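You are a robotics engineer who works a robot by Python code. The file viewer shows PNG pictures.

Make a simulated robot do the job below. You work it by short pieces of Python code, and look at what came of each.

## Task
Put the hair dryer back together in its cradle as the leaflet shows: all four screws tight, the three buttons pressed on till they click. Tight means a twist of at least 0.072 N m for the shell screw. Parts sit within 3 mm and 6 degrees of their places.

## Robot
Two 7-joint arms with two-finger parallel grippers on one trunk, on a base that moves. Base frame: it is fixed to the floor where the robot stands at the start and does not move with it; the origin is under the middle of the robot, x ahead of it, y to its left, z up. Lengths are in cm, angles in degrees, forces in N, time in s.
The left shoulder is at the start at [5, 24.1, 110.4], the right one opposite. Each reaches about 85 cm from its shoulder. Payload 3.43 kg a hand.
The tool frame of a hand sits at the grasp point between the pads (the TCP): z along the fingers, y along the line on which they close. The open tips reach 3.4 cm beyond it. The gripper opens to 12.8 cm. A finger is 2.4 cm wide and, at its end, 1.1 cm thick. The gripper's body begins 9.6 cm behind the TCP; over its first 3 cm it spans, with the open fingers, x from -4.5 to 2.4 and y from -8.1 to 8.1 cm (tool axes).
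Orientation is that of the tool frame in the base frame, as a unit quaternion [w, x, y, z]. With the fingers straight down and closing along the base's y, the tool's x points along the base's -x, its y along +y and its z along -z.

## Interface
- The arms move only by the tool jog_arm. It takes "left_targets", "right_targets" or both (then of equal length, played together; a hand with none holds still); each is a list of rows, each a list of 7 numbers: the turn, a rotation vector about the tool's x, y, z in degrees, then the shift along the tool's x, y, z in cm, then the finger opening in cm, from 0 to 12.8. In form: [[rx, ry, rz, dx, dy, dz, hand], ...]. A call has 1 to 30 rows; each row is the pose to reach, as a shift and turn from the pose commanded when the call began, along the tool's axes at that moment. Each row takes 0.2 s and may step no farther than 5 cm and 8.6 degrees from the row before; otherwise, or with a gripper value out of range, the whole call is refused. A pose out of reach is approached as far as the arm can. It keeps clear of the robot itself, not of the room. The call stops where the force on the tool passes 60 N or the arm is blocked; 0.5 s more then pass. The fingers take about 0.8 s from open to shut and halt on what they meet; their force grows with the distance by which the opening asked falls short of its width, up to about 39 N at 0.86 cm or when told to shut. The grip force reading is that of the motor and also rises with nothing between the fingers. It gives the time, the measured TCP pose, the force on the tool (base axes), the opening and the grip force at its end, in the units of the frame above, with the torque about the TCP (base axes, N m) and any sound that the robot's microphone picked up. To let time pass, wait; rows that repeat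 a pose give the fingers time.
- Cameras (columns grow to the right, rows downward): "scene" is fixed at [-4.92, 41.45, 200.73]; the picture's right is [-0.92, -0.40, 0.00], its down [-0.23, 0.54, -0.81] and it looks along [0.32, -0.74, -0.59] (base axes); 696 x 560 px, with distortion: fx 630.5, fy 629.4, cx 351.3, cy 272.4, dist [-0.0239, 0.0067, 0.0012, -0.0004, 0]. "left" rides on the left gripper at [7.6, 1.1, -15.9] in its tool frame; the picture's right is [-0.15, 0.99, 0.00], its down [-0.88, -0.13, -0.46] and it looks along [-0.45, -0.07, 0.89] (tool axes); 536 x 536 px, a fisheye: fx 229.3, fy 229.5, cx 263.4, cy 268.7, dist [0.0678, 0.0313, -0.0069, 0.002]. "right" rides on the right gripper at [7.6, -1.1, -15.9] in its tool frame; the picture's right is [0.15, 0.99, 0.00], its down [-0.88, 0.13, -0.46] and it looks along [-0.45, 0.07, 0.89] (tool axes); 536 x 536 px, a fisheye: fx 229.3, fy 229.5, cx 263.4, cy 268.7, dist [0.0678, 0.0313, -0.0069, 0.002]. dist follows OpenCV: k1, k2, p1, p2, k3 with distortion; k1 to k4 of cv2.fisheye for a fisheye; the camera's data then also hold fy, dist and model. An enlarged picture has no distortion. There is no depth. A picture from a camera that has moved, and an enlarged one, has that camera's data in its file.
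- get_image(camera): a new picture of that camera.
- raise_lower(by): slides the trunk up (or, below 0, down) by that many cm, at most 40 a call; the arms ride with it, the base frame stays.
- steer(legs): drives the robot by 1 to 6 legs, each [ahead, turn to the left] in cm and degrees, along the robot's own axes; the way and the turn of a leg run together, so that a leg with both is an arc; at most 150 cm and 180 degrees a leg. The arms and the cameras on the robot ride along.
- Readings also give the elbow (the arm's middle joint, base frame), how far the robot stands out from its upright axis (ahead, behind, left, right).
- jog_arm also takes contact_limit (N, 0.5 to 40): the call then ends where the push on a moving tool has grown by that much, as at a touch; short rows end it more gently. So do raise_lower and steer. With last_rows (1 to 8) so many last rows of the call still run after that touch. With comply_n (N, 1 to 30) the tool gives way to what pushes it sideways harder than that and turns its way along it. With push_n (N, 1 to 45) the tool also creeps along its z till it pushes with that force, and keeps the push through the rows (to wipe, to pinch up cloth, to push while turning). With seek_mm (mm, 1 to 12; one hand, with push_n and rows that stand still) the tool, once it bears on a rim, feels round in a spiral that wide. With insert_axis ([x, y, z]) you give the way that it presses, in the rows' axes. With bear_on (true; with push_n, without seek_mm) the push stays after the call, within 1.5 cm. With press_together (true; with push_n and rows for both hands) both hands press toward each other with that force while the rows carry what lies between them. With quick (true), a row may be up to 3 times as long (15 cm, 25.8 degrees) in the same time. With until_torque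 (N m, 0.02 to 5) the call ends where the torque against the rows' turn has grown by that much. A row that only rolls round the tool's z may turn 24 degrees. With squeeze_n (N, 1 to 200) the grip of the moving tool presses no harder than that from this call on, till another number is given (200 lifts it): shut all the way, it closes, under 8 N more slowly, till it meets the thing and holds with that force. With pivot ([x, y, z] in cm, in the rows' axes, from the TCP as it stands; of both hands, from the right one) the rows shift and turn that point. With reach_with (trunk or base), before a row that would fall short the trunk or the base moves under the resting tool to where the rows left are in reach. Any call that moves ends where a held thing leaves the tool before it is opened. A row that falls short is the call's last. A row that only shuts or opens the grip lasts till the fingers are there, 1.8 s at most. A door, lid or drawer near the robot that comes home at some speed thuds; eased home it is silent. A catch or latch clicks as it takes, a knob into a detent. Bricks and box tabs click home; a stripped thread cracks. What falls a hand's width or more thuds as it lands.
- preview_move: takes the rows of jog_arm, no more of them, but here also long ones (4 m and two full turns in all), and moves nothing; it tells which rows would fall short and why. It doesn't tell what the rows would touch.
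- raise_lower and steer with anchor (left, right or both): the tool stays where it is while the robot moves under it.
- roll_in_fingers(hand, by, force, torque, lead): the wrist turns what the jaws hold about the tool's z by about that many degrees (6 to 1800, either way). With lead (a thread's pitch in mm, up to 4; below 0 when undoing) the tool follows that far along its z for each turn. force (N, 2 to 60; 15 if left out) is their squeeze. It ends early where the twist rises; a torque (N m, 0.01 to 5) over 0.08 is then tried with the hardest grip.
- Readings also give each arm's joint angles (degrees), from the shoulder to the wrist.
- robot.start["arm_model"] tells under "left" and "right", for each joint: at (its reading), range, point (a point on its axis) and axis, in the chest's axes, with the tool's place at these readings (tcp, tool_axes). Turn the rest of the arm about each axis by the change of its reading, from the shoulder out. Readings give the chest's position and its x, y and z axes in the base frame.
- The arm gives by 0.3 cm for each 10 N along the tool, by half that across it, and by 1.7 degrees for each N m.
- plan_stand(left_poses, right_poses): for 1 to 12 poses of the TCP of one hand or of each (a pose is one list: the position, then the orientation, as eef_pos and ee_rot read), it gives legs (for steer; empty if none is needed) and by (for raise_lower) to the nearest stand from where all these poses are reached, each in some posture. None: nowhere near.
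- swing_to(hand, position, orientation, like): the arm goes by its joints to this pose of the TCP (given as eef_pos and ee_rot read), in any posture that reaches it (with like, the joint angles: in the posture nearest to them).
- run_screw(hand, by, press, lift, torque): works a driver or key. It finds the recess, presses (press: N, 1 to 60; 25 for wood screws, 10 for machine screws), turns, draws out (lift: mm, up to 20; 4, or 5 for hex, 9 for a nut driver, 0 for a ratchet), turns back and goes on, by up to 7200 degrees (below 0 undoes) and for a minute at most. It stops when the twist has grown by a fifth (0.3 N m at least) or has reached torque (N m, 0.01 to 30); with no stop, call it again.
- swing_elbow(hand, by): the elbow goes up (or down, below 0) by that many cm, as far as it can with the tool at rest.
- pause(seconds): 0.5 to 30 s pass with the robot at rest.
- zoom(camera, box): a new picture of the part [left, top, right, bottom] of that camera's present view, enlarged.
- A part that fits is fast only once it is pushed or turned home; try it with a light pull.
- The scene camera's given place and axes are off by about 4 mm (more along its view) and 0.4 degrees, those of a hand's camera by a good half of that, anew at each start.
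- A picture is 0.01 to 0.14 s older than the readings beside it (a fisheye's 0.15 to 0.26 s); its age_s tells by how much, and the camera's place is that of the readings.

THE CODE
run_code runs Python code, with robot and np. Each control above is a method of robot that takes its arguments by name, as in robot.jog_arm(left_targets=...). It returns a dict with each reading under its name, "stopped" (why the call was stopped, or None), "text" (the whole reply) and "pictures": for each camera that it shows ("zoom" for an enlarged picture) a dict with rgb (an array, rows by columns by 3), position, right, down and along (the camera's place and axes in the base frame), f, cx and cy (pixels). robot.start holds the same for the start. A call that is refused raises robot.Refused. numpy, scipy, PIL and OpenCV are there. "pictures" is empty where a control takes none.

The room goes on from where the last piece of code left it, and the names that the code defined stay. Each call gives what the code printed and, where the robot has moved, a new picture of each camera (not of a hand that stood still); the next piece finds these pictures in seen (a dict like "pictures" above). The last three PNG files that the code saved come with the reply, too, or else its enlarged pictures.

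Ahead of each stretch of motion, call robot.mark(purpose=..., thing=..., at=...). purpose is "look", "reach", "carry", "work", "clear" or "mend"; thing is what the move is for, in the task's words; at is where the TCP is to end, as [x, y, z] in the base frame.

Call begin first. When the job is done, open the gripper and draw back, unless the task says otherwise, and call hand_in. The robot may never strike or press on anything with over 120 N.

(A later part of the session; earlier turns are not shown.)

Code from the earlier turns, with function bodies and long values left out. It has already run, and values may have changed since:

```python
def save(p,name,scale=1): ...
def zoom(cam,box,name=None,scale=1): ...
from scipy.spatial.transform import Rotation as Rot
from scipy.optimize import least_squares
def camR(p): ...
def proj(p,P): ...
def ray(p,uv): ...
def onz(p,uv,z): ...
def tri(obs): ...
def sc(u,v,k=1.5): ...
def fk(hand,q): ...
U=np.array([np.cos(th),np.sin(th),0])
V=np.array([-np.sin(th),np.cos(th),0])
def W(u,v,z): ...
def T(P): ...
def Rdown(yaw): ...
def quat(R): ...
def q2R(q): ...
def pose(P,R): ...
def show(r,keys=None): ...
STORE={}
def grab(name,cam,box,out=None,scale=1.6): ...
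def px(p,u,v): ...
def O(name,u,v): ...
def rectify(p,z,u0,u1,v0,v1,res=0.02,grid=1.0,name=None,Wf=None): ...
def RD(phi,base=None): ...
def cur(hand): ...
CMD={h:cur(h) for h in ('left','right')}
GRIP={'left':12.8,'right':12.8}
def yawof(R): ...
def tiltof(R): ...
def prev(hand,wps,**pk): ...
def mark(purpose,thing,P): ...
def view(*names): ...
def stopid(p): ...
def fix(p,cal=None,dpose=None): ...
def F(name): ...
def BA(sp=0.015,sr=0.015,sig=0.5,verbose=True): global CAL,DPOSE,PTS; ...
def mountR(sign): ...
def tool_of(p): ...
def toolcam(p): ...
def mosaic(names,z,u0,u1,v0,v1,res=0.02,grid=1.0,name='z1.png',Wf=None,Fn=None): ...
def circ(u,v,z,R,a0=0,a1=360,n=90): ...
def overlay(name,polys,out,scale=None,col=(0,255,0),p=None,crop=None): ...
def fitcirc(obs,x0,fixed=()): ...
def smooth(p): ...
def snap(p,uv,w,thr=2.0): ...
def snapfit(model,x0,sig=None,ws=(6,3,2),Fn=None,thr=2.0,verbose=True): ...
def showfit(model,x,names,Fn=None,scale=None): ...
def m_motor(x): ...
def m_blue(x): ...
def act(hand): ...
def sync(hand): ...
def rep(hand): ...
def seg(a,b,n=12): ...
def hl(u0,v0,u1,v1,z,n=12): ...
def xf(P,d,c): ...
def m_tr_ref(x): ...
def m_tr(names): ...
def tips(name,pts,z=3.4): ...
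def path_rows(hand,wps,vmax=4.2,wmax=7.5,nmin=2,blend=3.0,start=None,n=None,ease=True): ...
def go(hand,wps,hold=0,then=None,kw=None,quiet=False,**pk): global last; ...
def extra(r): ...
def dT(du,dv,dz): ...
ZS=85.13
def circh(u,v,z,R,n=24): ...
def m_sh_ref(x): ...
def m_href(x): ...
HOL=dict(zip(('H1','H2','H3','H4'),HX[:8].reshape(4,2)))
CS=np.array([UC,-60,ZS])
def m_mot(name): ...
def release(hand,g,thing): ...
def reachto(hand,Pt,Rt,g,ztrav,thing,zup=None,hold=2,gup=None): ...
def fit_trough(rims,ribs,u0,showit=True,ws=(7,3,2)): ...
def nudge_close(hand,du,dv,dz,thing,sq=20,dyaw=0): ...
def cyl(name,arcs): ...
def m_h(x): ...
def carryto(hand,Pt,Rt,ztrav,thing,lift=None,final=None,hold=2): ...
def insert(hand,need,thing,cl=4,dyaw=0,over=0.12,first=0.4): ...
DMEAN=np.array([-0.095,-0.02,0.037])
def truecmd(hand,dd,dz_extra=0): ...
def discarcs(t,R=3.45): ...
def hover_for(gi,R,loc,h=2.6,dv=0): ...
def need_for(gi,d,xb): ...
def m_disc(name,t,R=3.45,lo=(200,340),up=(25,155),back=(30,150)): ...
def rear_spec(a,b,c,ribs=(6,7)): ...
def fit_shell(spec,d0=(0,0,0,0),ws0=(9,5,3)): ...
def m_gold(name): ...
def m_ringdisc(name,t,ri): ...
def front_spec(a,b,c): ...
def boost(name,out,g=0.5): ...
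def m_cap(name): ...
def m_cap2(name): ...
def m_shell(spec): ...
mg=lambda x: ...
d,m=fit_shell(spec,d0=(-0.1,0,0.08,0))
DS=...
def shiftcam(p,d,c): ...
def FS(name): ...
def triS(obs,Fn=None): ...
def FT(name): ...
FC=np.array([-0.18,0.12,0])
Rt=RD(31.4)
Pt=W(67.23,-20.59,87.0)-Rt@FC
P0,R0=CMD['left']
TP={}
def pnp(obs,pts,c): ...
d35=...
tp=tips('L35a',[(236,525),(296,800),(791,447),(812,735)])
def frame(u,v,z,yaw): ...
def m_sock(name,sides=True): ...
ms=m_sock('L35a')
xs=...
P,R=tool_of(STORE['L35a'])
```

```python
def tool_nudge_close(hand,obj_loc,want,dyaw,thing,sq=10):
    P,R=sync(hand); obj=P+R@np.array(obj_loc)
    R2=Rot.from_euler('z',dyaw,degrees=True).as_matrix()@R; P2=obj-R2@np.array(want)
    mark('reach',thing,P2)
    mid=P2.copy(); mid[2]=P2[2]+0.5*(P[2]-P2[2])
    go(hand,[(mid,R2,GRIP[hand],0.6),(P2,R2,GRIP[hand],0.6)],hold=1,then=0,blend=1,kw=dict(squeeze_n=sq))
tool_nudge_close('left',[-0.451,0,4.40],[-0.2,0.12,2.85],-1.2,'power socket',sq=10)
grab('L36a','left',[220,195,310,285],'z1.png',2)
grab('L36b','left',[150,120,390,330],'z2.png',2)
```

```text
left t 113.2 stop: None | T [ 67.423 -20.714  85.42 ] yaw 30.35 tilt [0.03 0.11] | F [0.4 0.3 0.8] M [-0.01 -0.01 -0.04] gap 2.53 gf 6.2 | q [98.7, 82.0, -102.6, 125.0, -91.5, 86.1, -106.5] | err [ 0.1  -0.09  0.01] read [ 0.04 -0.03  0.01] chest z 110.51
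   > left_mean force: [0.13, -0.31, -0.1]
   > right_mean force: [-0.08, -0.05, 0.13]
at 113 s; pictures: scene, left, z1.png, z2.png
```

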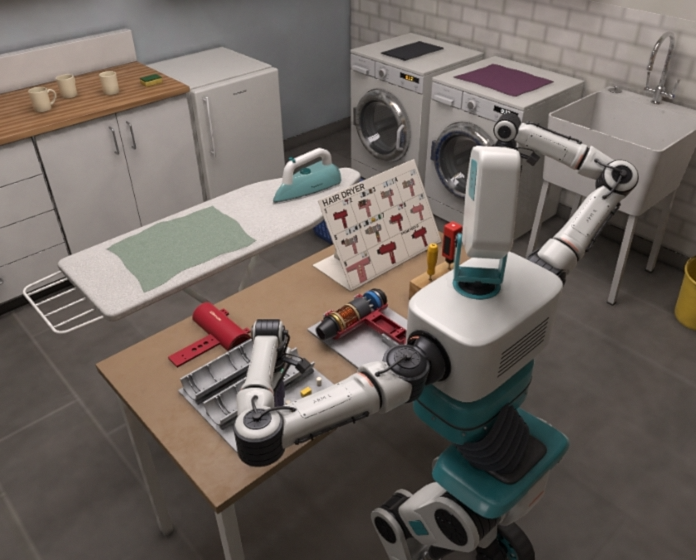

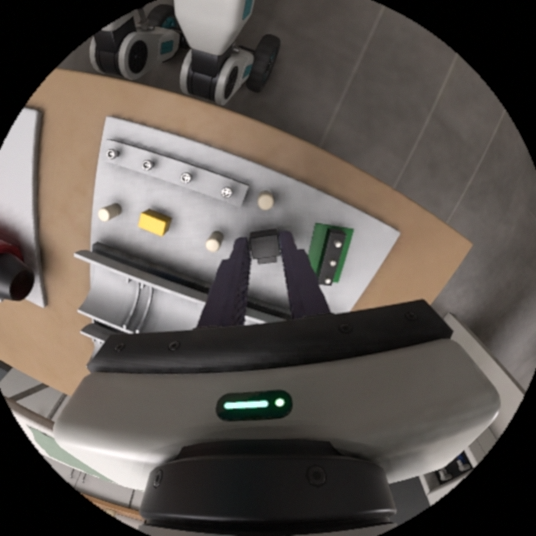

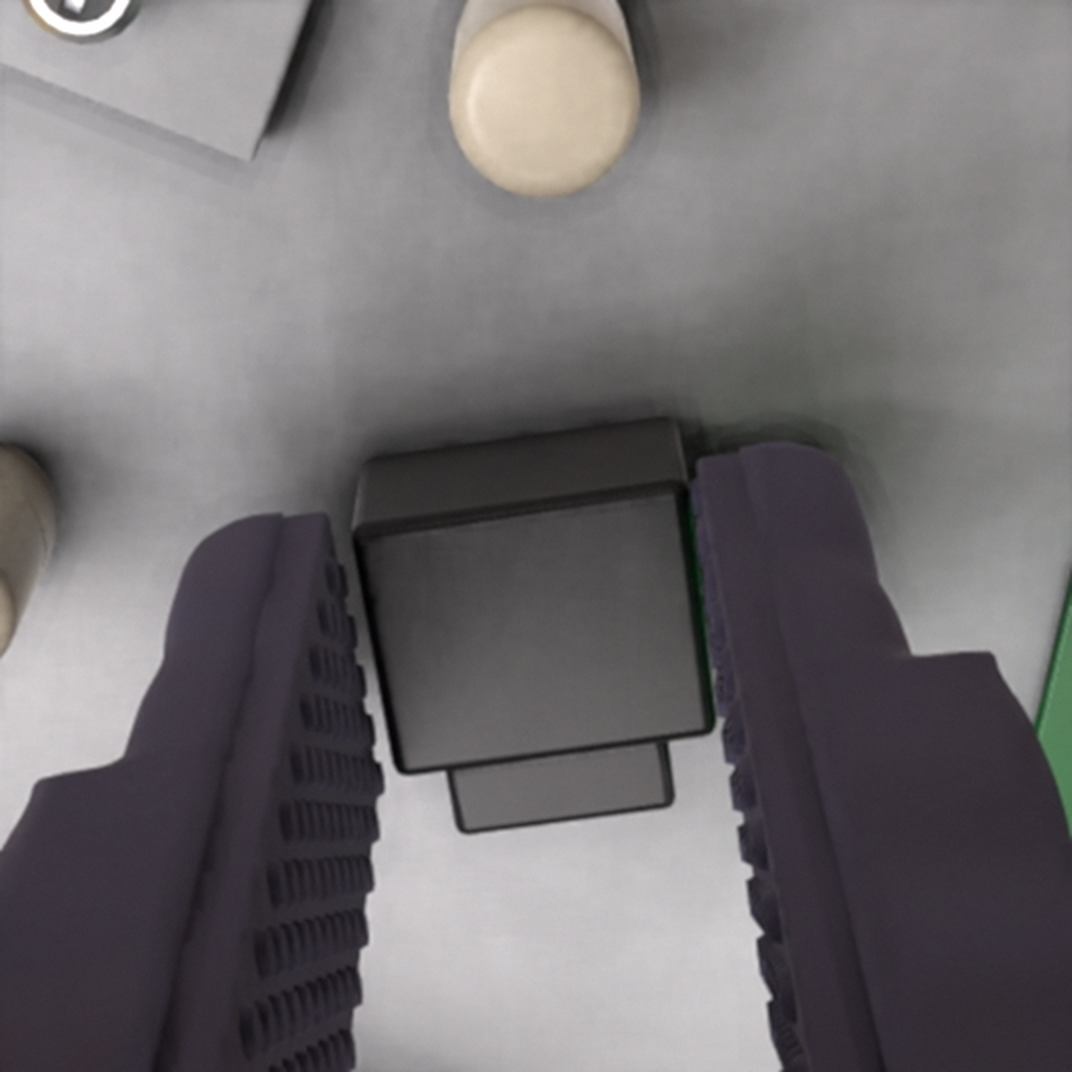

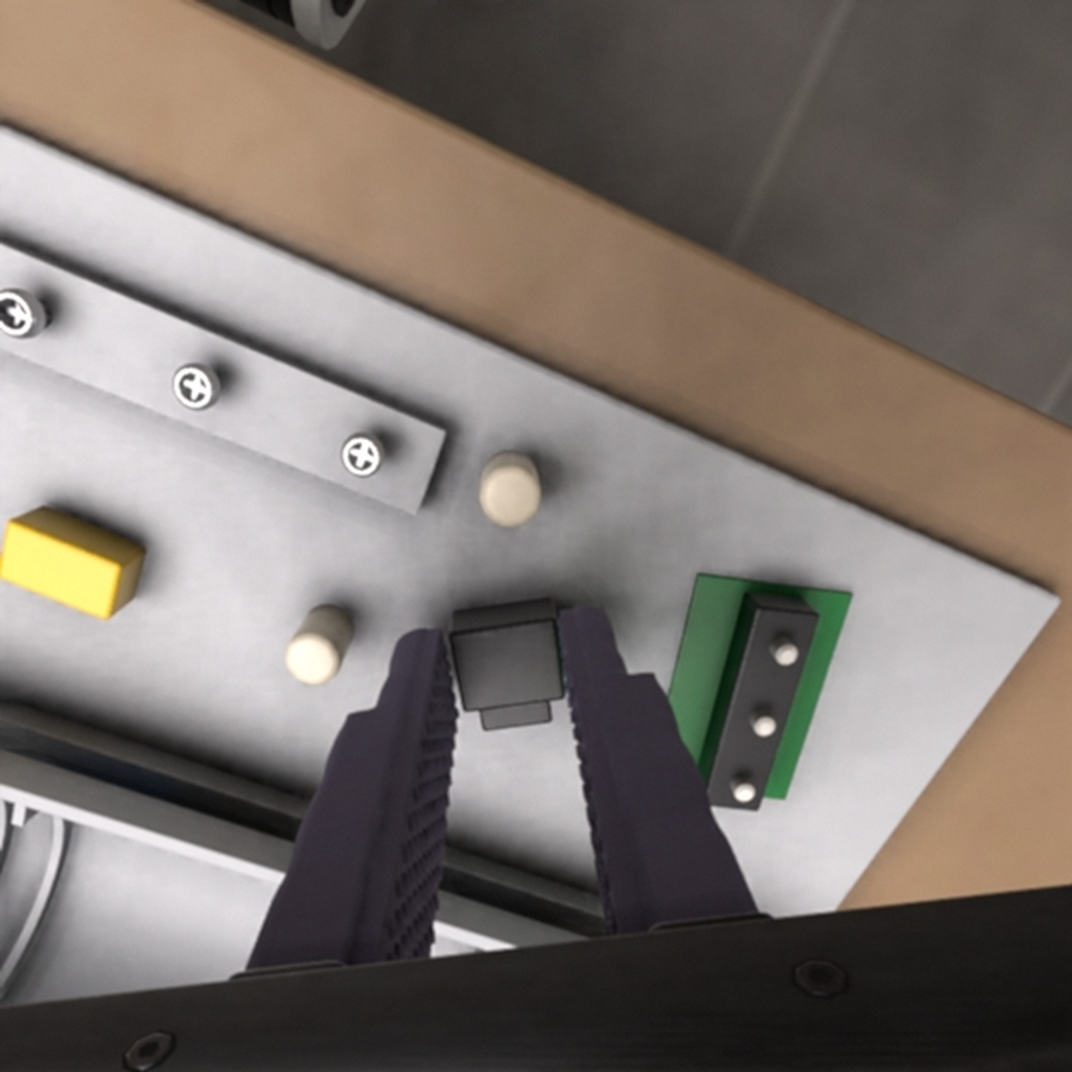

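```python
d36=pnp([('sC','L36b',196,386),('sD','L36b',362,455),('b3','L36b',510,495),('b2','L36b',312,659),('st1','L36b',786,653),('st2','L36b',765,725),('st3','L36b',744,792),('pcb1','L36b',699,574),('pcb2','L36b',852,592),('barFL','L36b',446,430),('barBL','L36b',418,514)],TP,np.array([67,-20.6,82.6]))
ms=m_sock('L36a',sides=True)
x0=xs.copy(); x0[:3]+=d36[:3]-d35[:3]
xs36=snapfit(ms,x0,sig=[1,1,.003,5,.001,.001,.001,.001,.001],ws=(5,3,2))
P,R=tool_of(STORE['L36a']); loc=R.T@(W(*xs36[:3])-P); print(loc, xs36[3]-yawof(R))
print(tips('L36a',[(329,513),(697,459)]))
truecmd('left',d36[:3]-np.array([0.1,0.1,0]))
P0,R0=CMD['left']; Rt=RD(180); Pt=W(64.9,-62.07,90.5)-Rt@np.r_[loc[:2],0]
mark('carry','power socket',Pt+dT(0,0,-2))
wps=[(P0+dT(0,0,2.5),R0,0,1.5),(W(66.9,-23,92.3),RD(40),0),(W(66.2,-41,93),RD(110),0),(Pt+dT(0,0,2.0),Rt,0),(Pt,Rt,0,1.5)]
prev('left',wps)
```

```text
pnp [ 0.147  0.08  -0.054 -0.147] res [-0.7 -0.  -0.2 -0.6  0.1  0.5  0.6 -0.6  0.1 -0.1 -0.3 -0.1  0.4 -0.4  0.1 -0.2 -0.1  1.   0.1  0.5 -0.   0.2]
fit [ 67.424 -20.504  82.541  30.168   1.047   1.292   0.639   0.894   1.78 ] | per edge (n,mean,sd): 5/-0.1/0.0 5/-0.2/0.0 12/-0.1/0.1 5/-0.0/0.0 5/-0.1/0.1 12/-0.0/0.1 12/0.0/0.2 12/0.0/0.1
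[-0.102  0.176  2.879] -0.18441341090207786
[[ 0.937 -1.318  3.4  ]
 [ 0.951  1.584  3.4  ]]
25 every row is in reach
at 113 s; pictures: scene
```

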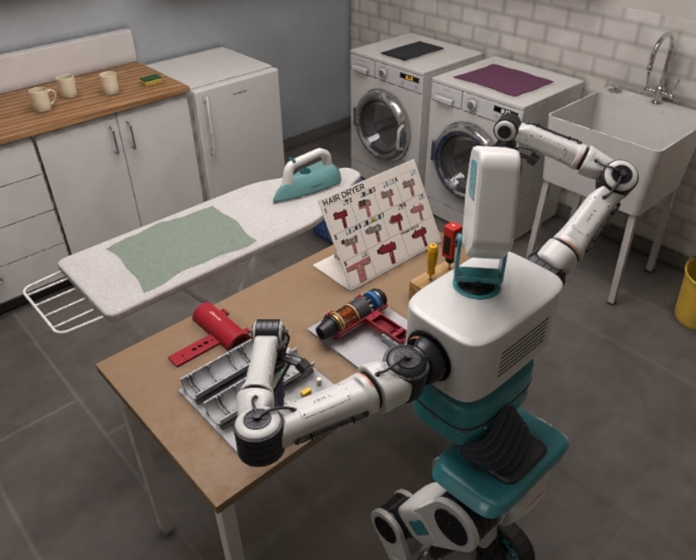

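```python
go('left',wps,hold=2,blend=2.5)
grab('L37a','left',[220,195,310,285],'z1.png',2)
grab('L37b','left',[190,90,340,290],'z2.png',2)
grab('L37c','left',[140,20,380,200],'z3.png',2)
```

```text
left t 118.7 stop: None | T [ 64.978 -61.835  90.615] yaw 179.75 tilt [-0.14 -0.19] | F [-0.1  0.5 -0.9] M [ 0.04 -0.01  0.  ] gap 2.53 gf 6.0 | q [112.6, 2.6, -102.8, 104.9, -70.3, 73.5, 96.8] | err [-0.02  0.06  0.12] read [-0.24  0.06  0.06] chest z 110.4
   > left_mean force: [-0.04, 0.02, -0.45]
   > right_mean force: [-0.22, -0.28, 0.12]
at 119 s; pictures: scene, left, z1.png, z2.png, z3.png
```

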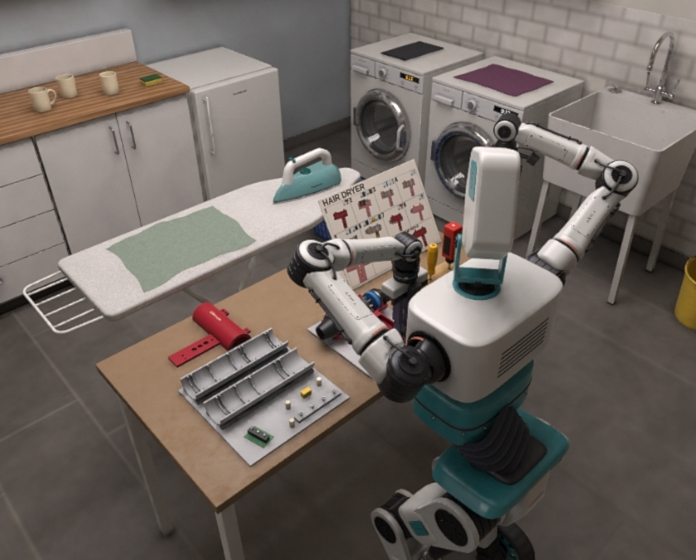

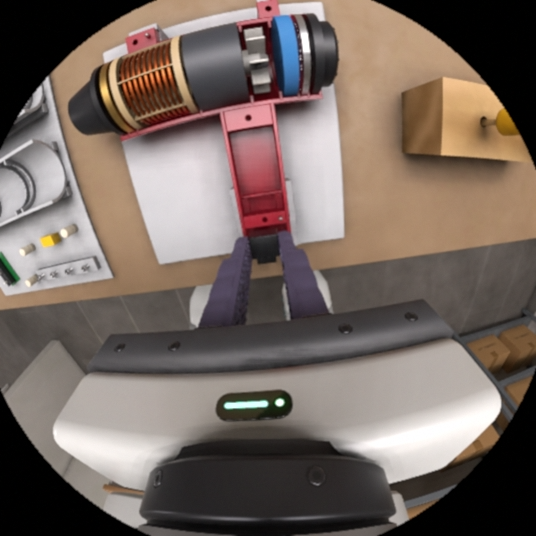

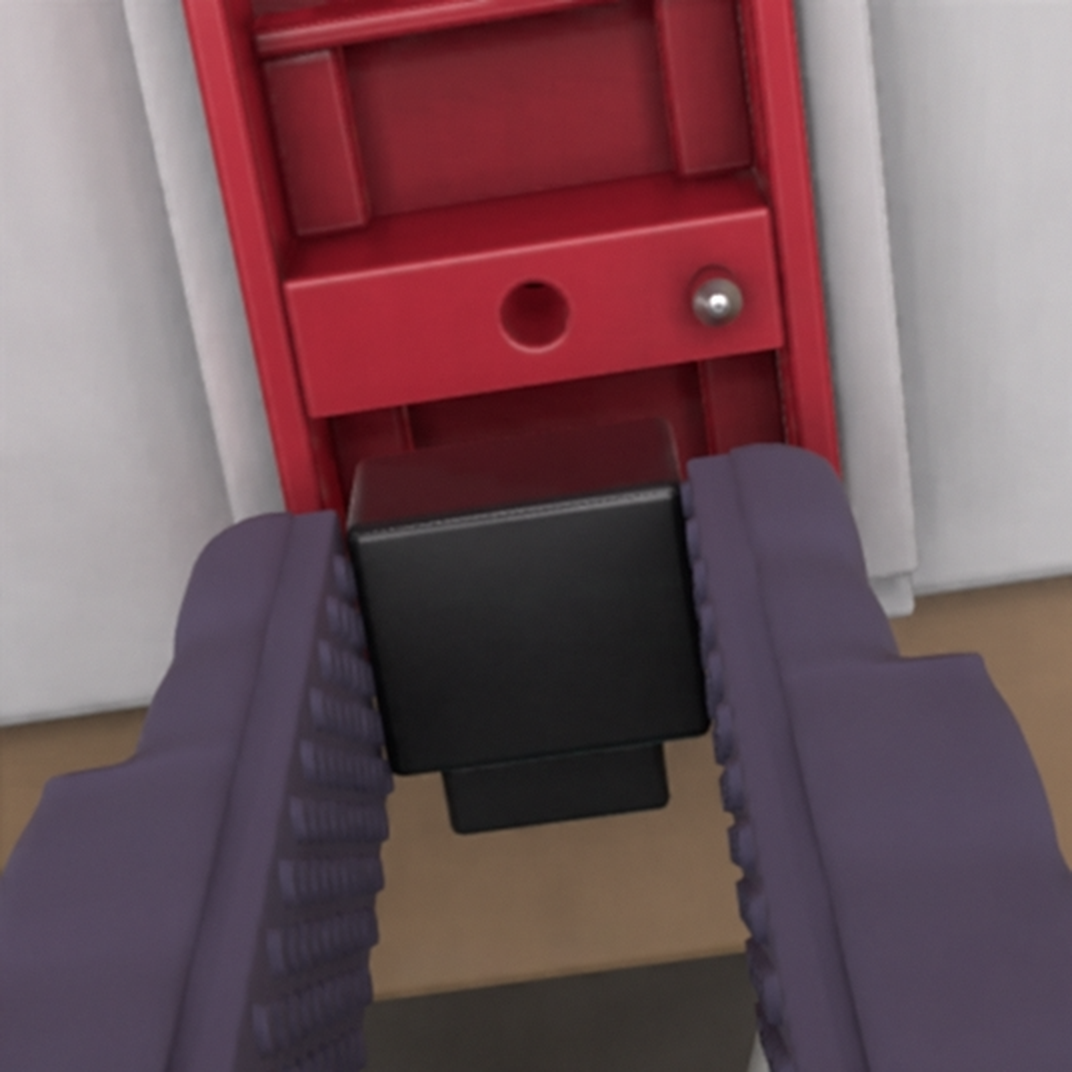

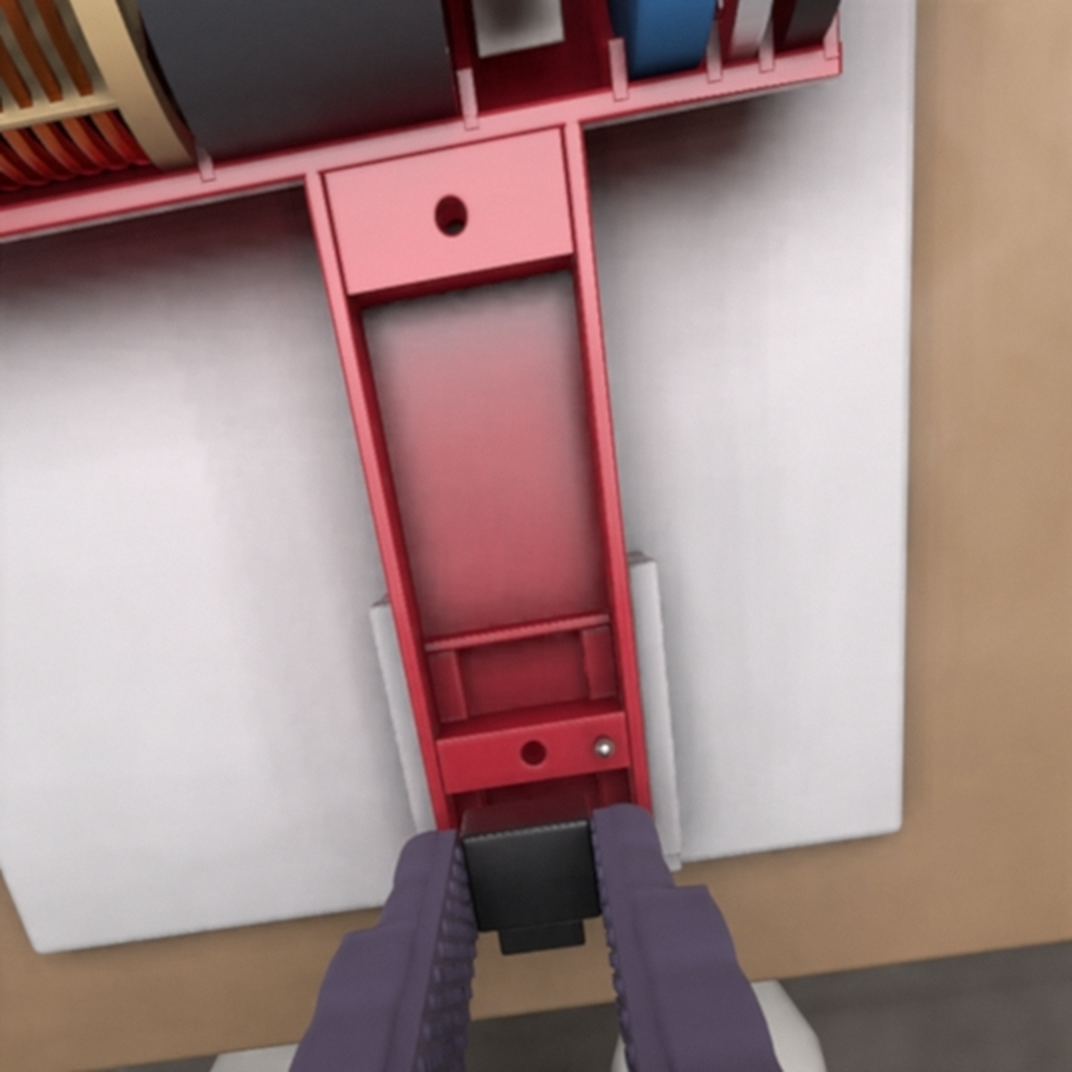

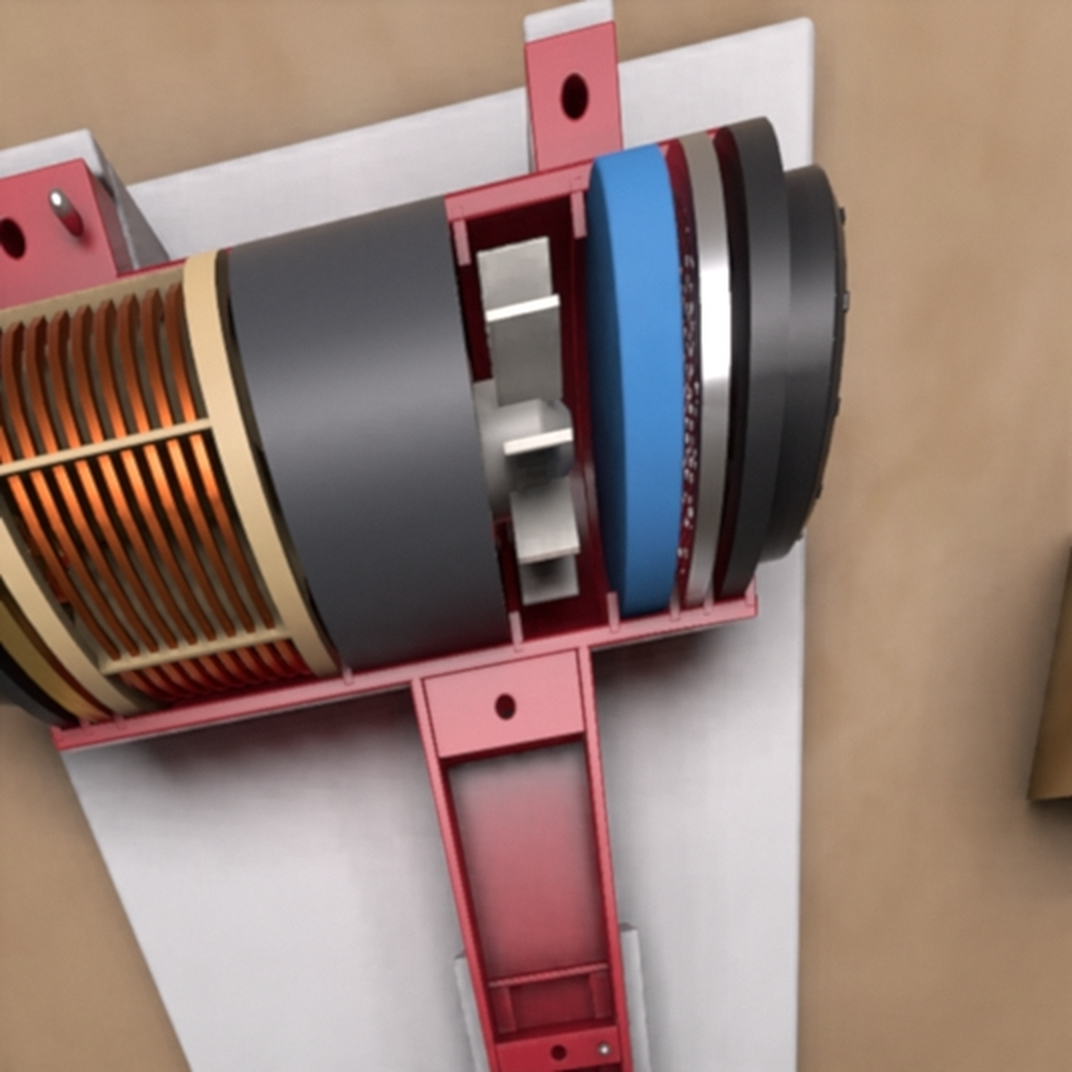

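```python
VH=-62.066
def m_handle_ref(x):
    ub0,ub1,uw,hw,hi,up=x; n='L1han'
    return [(n,hl(ub0,-60.3,ub0,-63.8,ZS)),(n,hl(ub1,-60.3,ub1,-63.8,ZS)),(n,hl(70.5,VH+hw,76.5,VH+hw,ZS)),(n,hl(70.5,VH-hw,76.5,VH-hw,ZS)),(n,hl(up,-60.3,up,-63.8,ZS))]
print(snapfit(m_handle_ref,[66.03,67.26,63.8,2.42,2.05,75.3],ws=(3,2),Fn=FS,thr=1))
def m_handle(spec):
    base=m_shell({n:[i for i in it if not (isinstance(i,tuple) and i[0] in 'UV')] for n,it in spec.items()})
    L=[]
    for n,it in spec.items():
        for i in it:
            if isinstance(i,tuple) and i[0]=='U': L.append((n,hl(i[1],VH-i[2],i[1],VH+i[2],ZS)))
            if isinstance(i,tuple) and i[0]=='V': L.append((n,hl(i[2],VH+i[1],i[3],VH+i[1],ZS)))
    return lambda d: base(d)+[(n,xf(P,d,CS)) for n,P in L]
d=pnp([('H1','L37a',535,315),('H2','L37b',451,215),('H3','L37c',574,95),('H1','L37b',533,752)],{k:np.r_[HOL[k],ZS] for k in HOL},CS)
spec={'L37a':['H1'],'L37b':['H2',('V',2.43,70.5,76.5),('V',-2.43,70.5,76.5)],'L37c':['H3']}
m=m_handle(spec); d=snapfit(m,d,ws=(3,2)); showfit(m,d,['L37b']); DS['L37']=tuple(d)
def m_loc(x): 
    n='L37a'; return [(n,hl(x[0],-60.3,x[0],-63.8,ZS)),(n,hl(x[1],-60.3,x[1],-63.8,ZS)),(n,hl(67.5,x[2],68.7,x[2],83.78)),(n,hl(67.5,x[3],68.7,x[3],83.78)),(n,hl(x[4],-60.9,x[4],-63.3,84.0))]
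xl=snapfit(m_loc,[66.04,67.25,-60.68,-63.45,68.92],ws=(5,3,2),Fn=FS,thr=1); overlay('L37a',[P for n,P in m_loc(xl)],'z2.png',p=FS('L37a'))
P,R=tool_of(STORE['L37a']); pred=T(P+R@loc)
ms=m_sock('L37a',sides=True)
xs37=snapfit(ms,np.r_[pred,179.6,xs[4:]],sig=[1,1,.003,5,.001,.001,.001,.001,.001],ws=(5,3,2),thr=1); overlay('L37a',[P for n,P in ms(xs37)],'z3.png'); print(pred)
```

```text
fit [66.049 67.221 63.8    2.395  2.05  75.306] | per edge (n,mean,sd): 12/-0.0/0.1 12/-0.0/0.1 12/-0.5/1.3 9/-0.2/0.1 12/0.0/0.1
[66.049 67.221 63.8    2.395  2.05  75.306]
pnp [ 0.015 -0.2    0.007  0.101] res [-0.1 -0.3 -0.1  0.   0.  -0.   0.4  0.8]
fit [ 0.016 -0.199 -0.02   0.051] | per edge (n,mean,sd): 24/-0.6/0.3 24/-0.3/0.1 24/0.1/0.1 9/-0.7/0.1 8/0.6/0.1
fit [ 66.046  67.226 -60.67  -63.475  68.888] | per edge (n,mean,sd): 12/0.0/0.1 12/0.0/0.1 12/-0.0/0.4 11/-0.1/0.4 8/-0.4/1.3
fit [ 64.87  -61.976  87.737 179.634   1.047   1.289   0.639   0.894   1.78 ] | per edge (n,mean,sd): 5/0.0/0.0 5/-0.2/0.0 12/0.0/0.1 5/-0.2/0.0 5/0.1/0.0 12/0.5/0.8 12/-0.2/0.5 12/0.2/0.1
[ 64.868 -62.021  87.737]
at 119 s; pictures: z1.png, z2.png, z3.png
```

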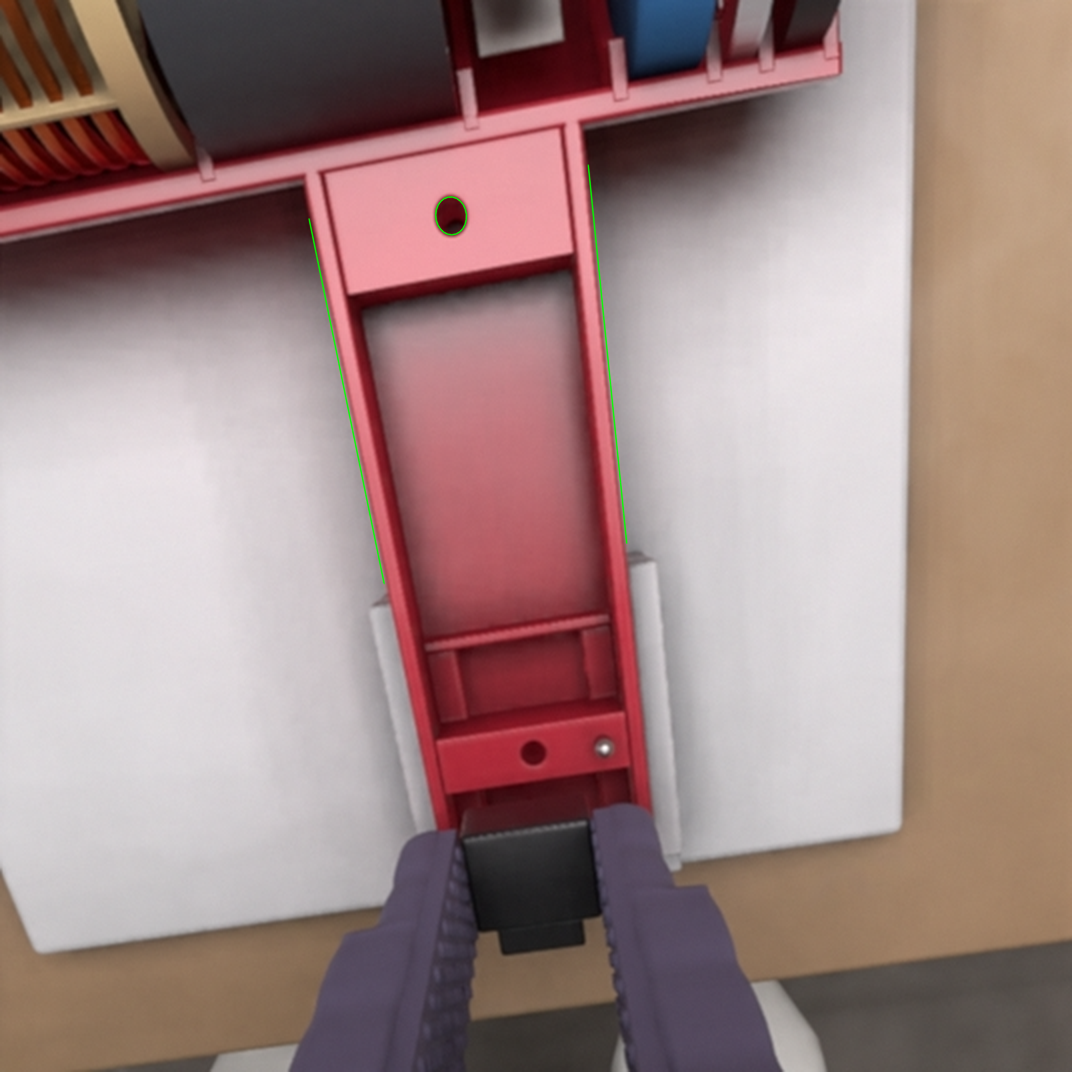

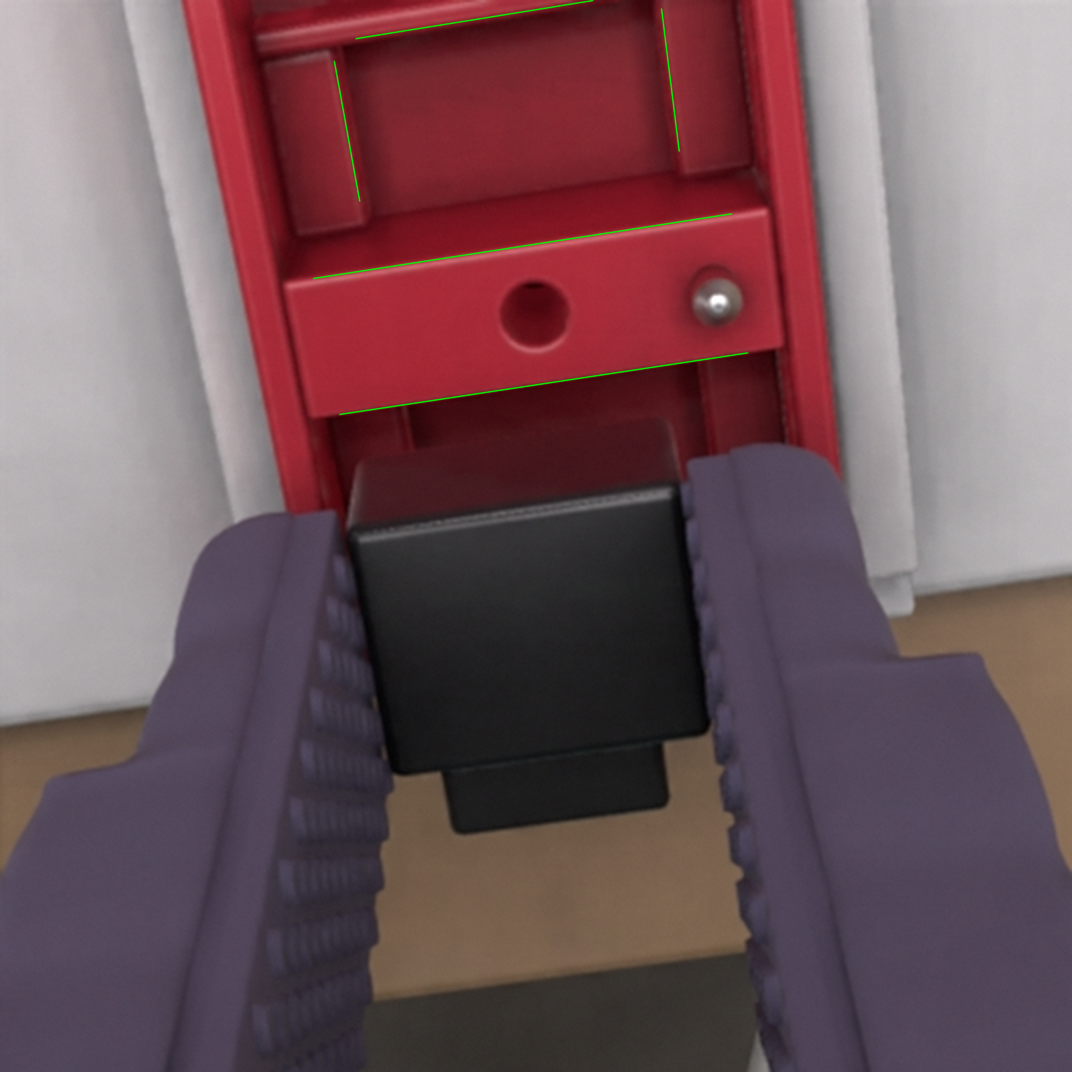

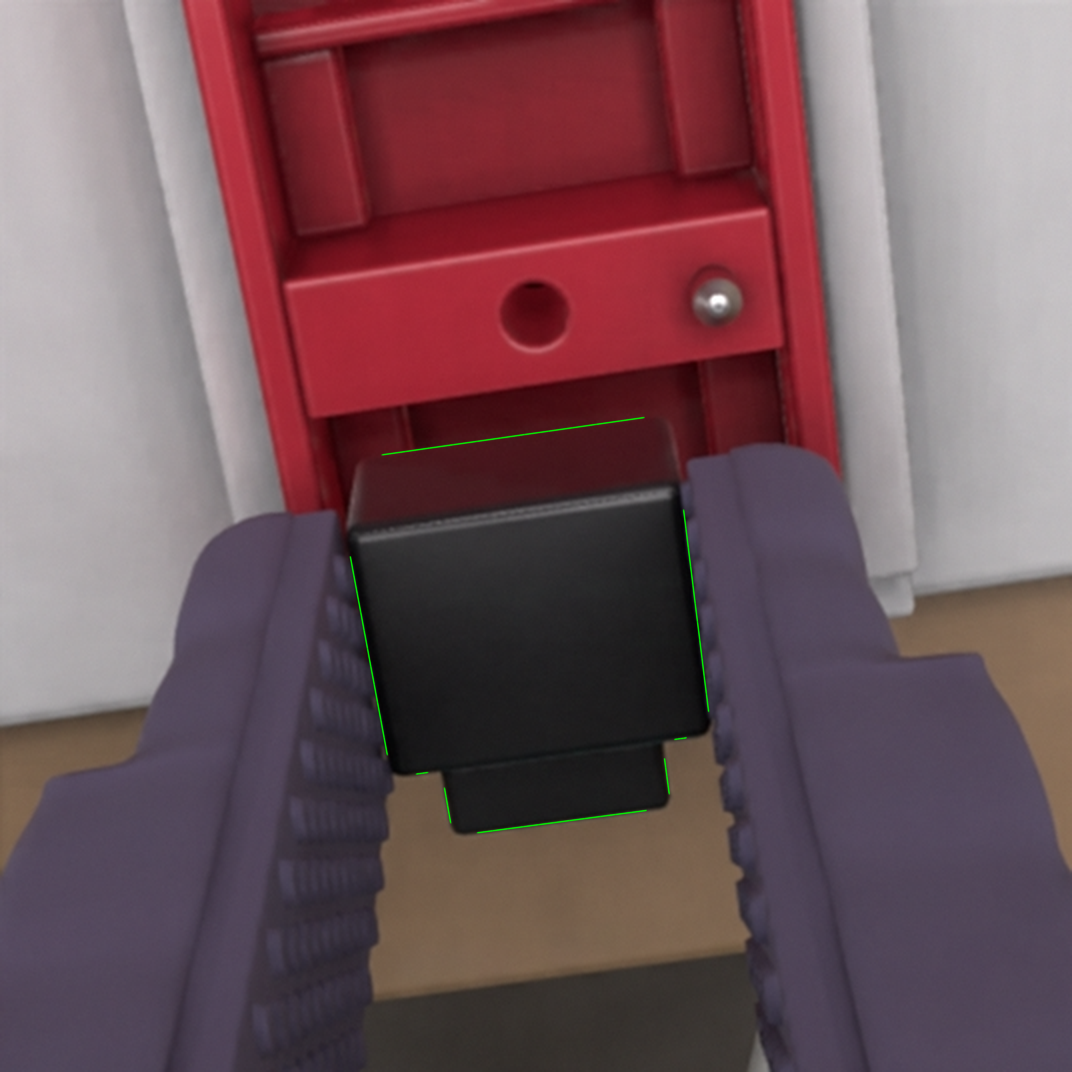

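```python
ks=[k for k in STORE if k.startswith('L37')]; print(ks); view(*ks[:3]); print(xs37)
```

```text
['L37a', 'L37b', 'L37c']
[ 64.87  -61.976  87.737 179.634   1.047   1.289   0.639   0.894   1.78 ]
at 119 s; pictures: z1.png, z2.png, z3.png
```

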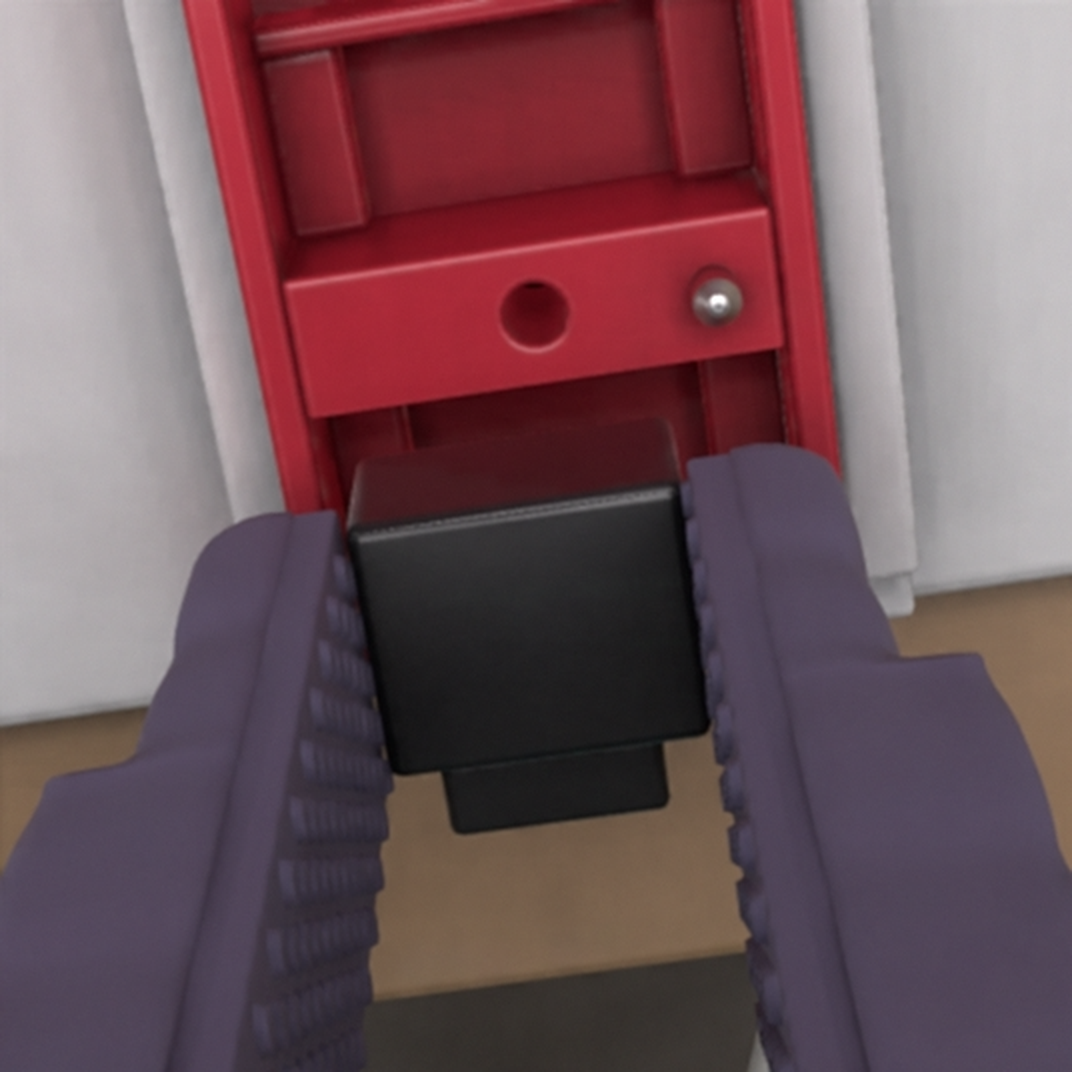

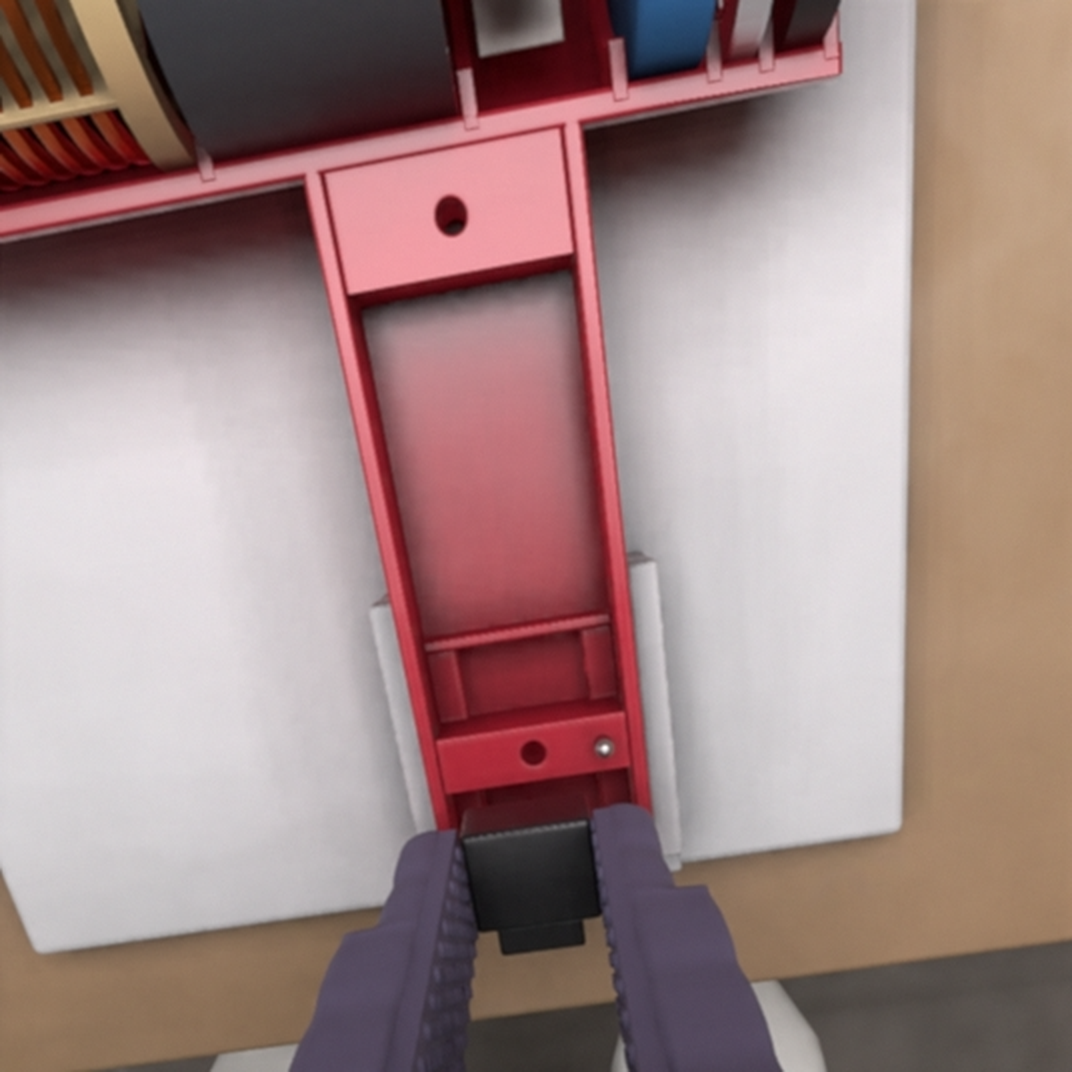

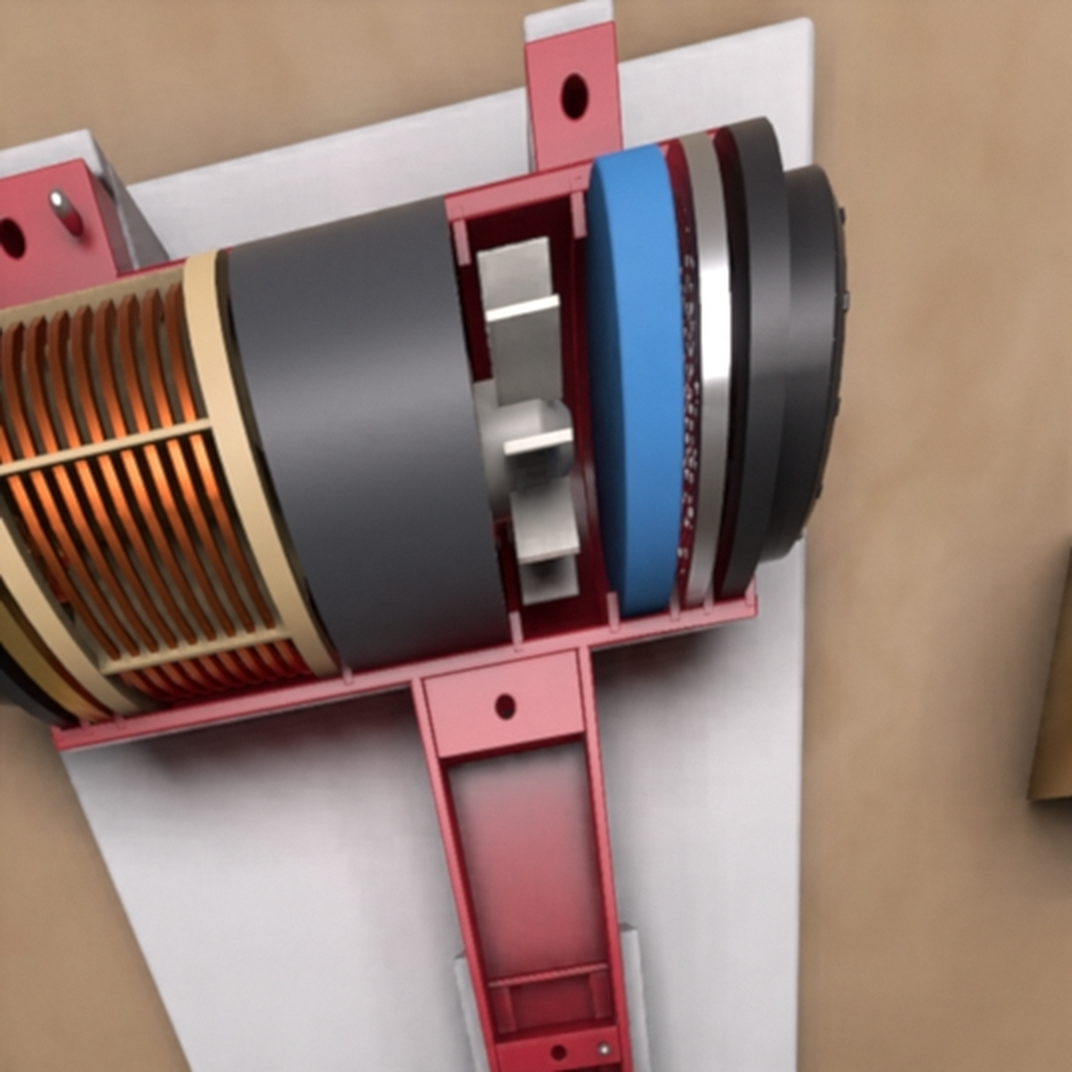

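```python
insert('left',[0.06,-0.27,-1.95],'power socket',cl=3,dyaw=0.4,over=0.0,first=0.45)
grab('L38a','left',[220,195,310,285],'z1.png',2); grab('L38b','left',[190,90,340,290],'z2.png',2); grab('S38a','scene',[305,280,420,375],'z3.png',1.6)
```

```text
left t 120.4 stop: stopped in row 6 (left hand): the force on the tool changed by as much as was asked; the commanded pose now lies on the row's line, as far along as the tool got | T [ 65.001 -62.044  89.666] yaw 180.18 tilt [-0.15 -0.21] | F [-0.6  0.5 -0.2] M [-0.01  0.01 -0.01] gap 2.53 gf 6.2 | q [111.7, 1.8, -103.7, 104.4, -71.2, 72.6, 97.6] | err [0. 0. 0.] read [ 0.03 -0.16 -0.07] chest z 110.39
   > stopped in row 6 (left hand): the force on the tool changed by as much as was asked; the commanded pose now lies on the row's line, as far along as the tool got
went [ 0.023 -0.209 -0.949] of [ 0.06 -0.27 -1.95]
at 120 s; pictures: scene, left, z1.png, z2.png, z3.png
```

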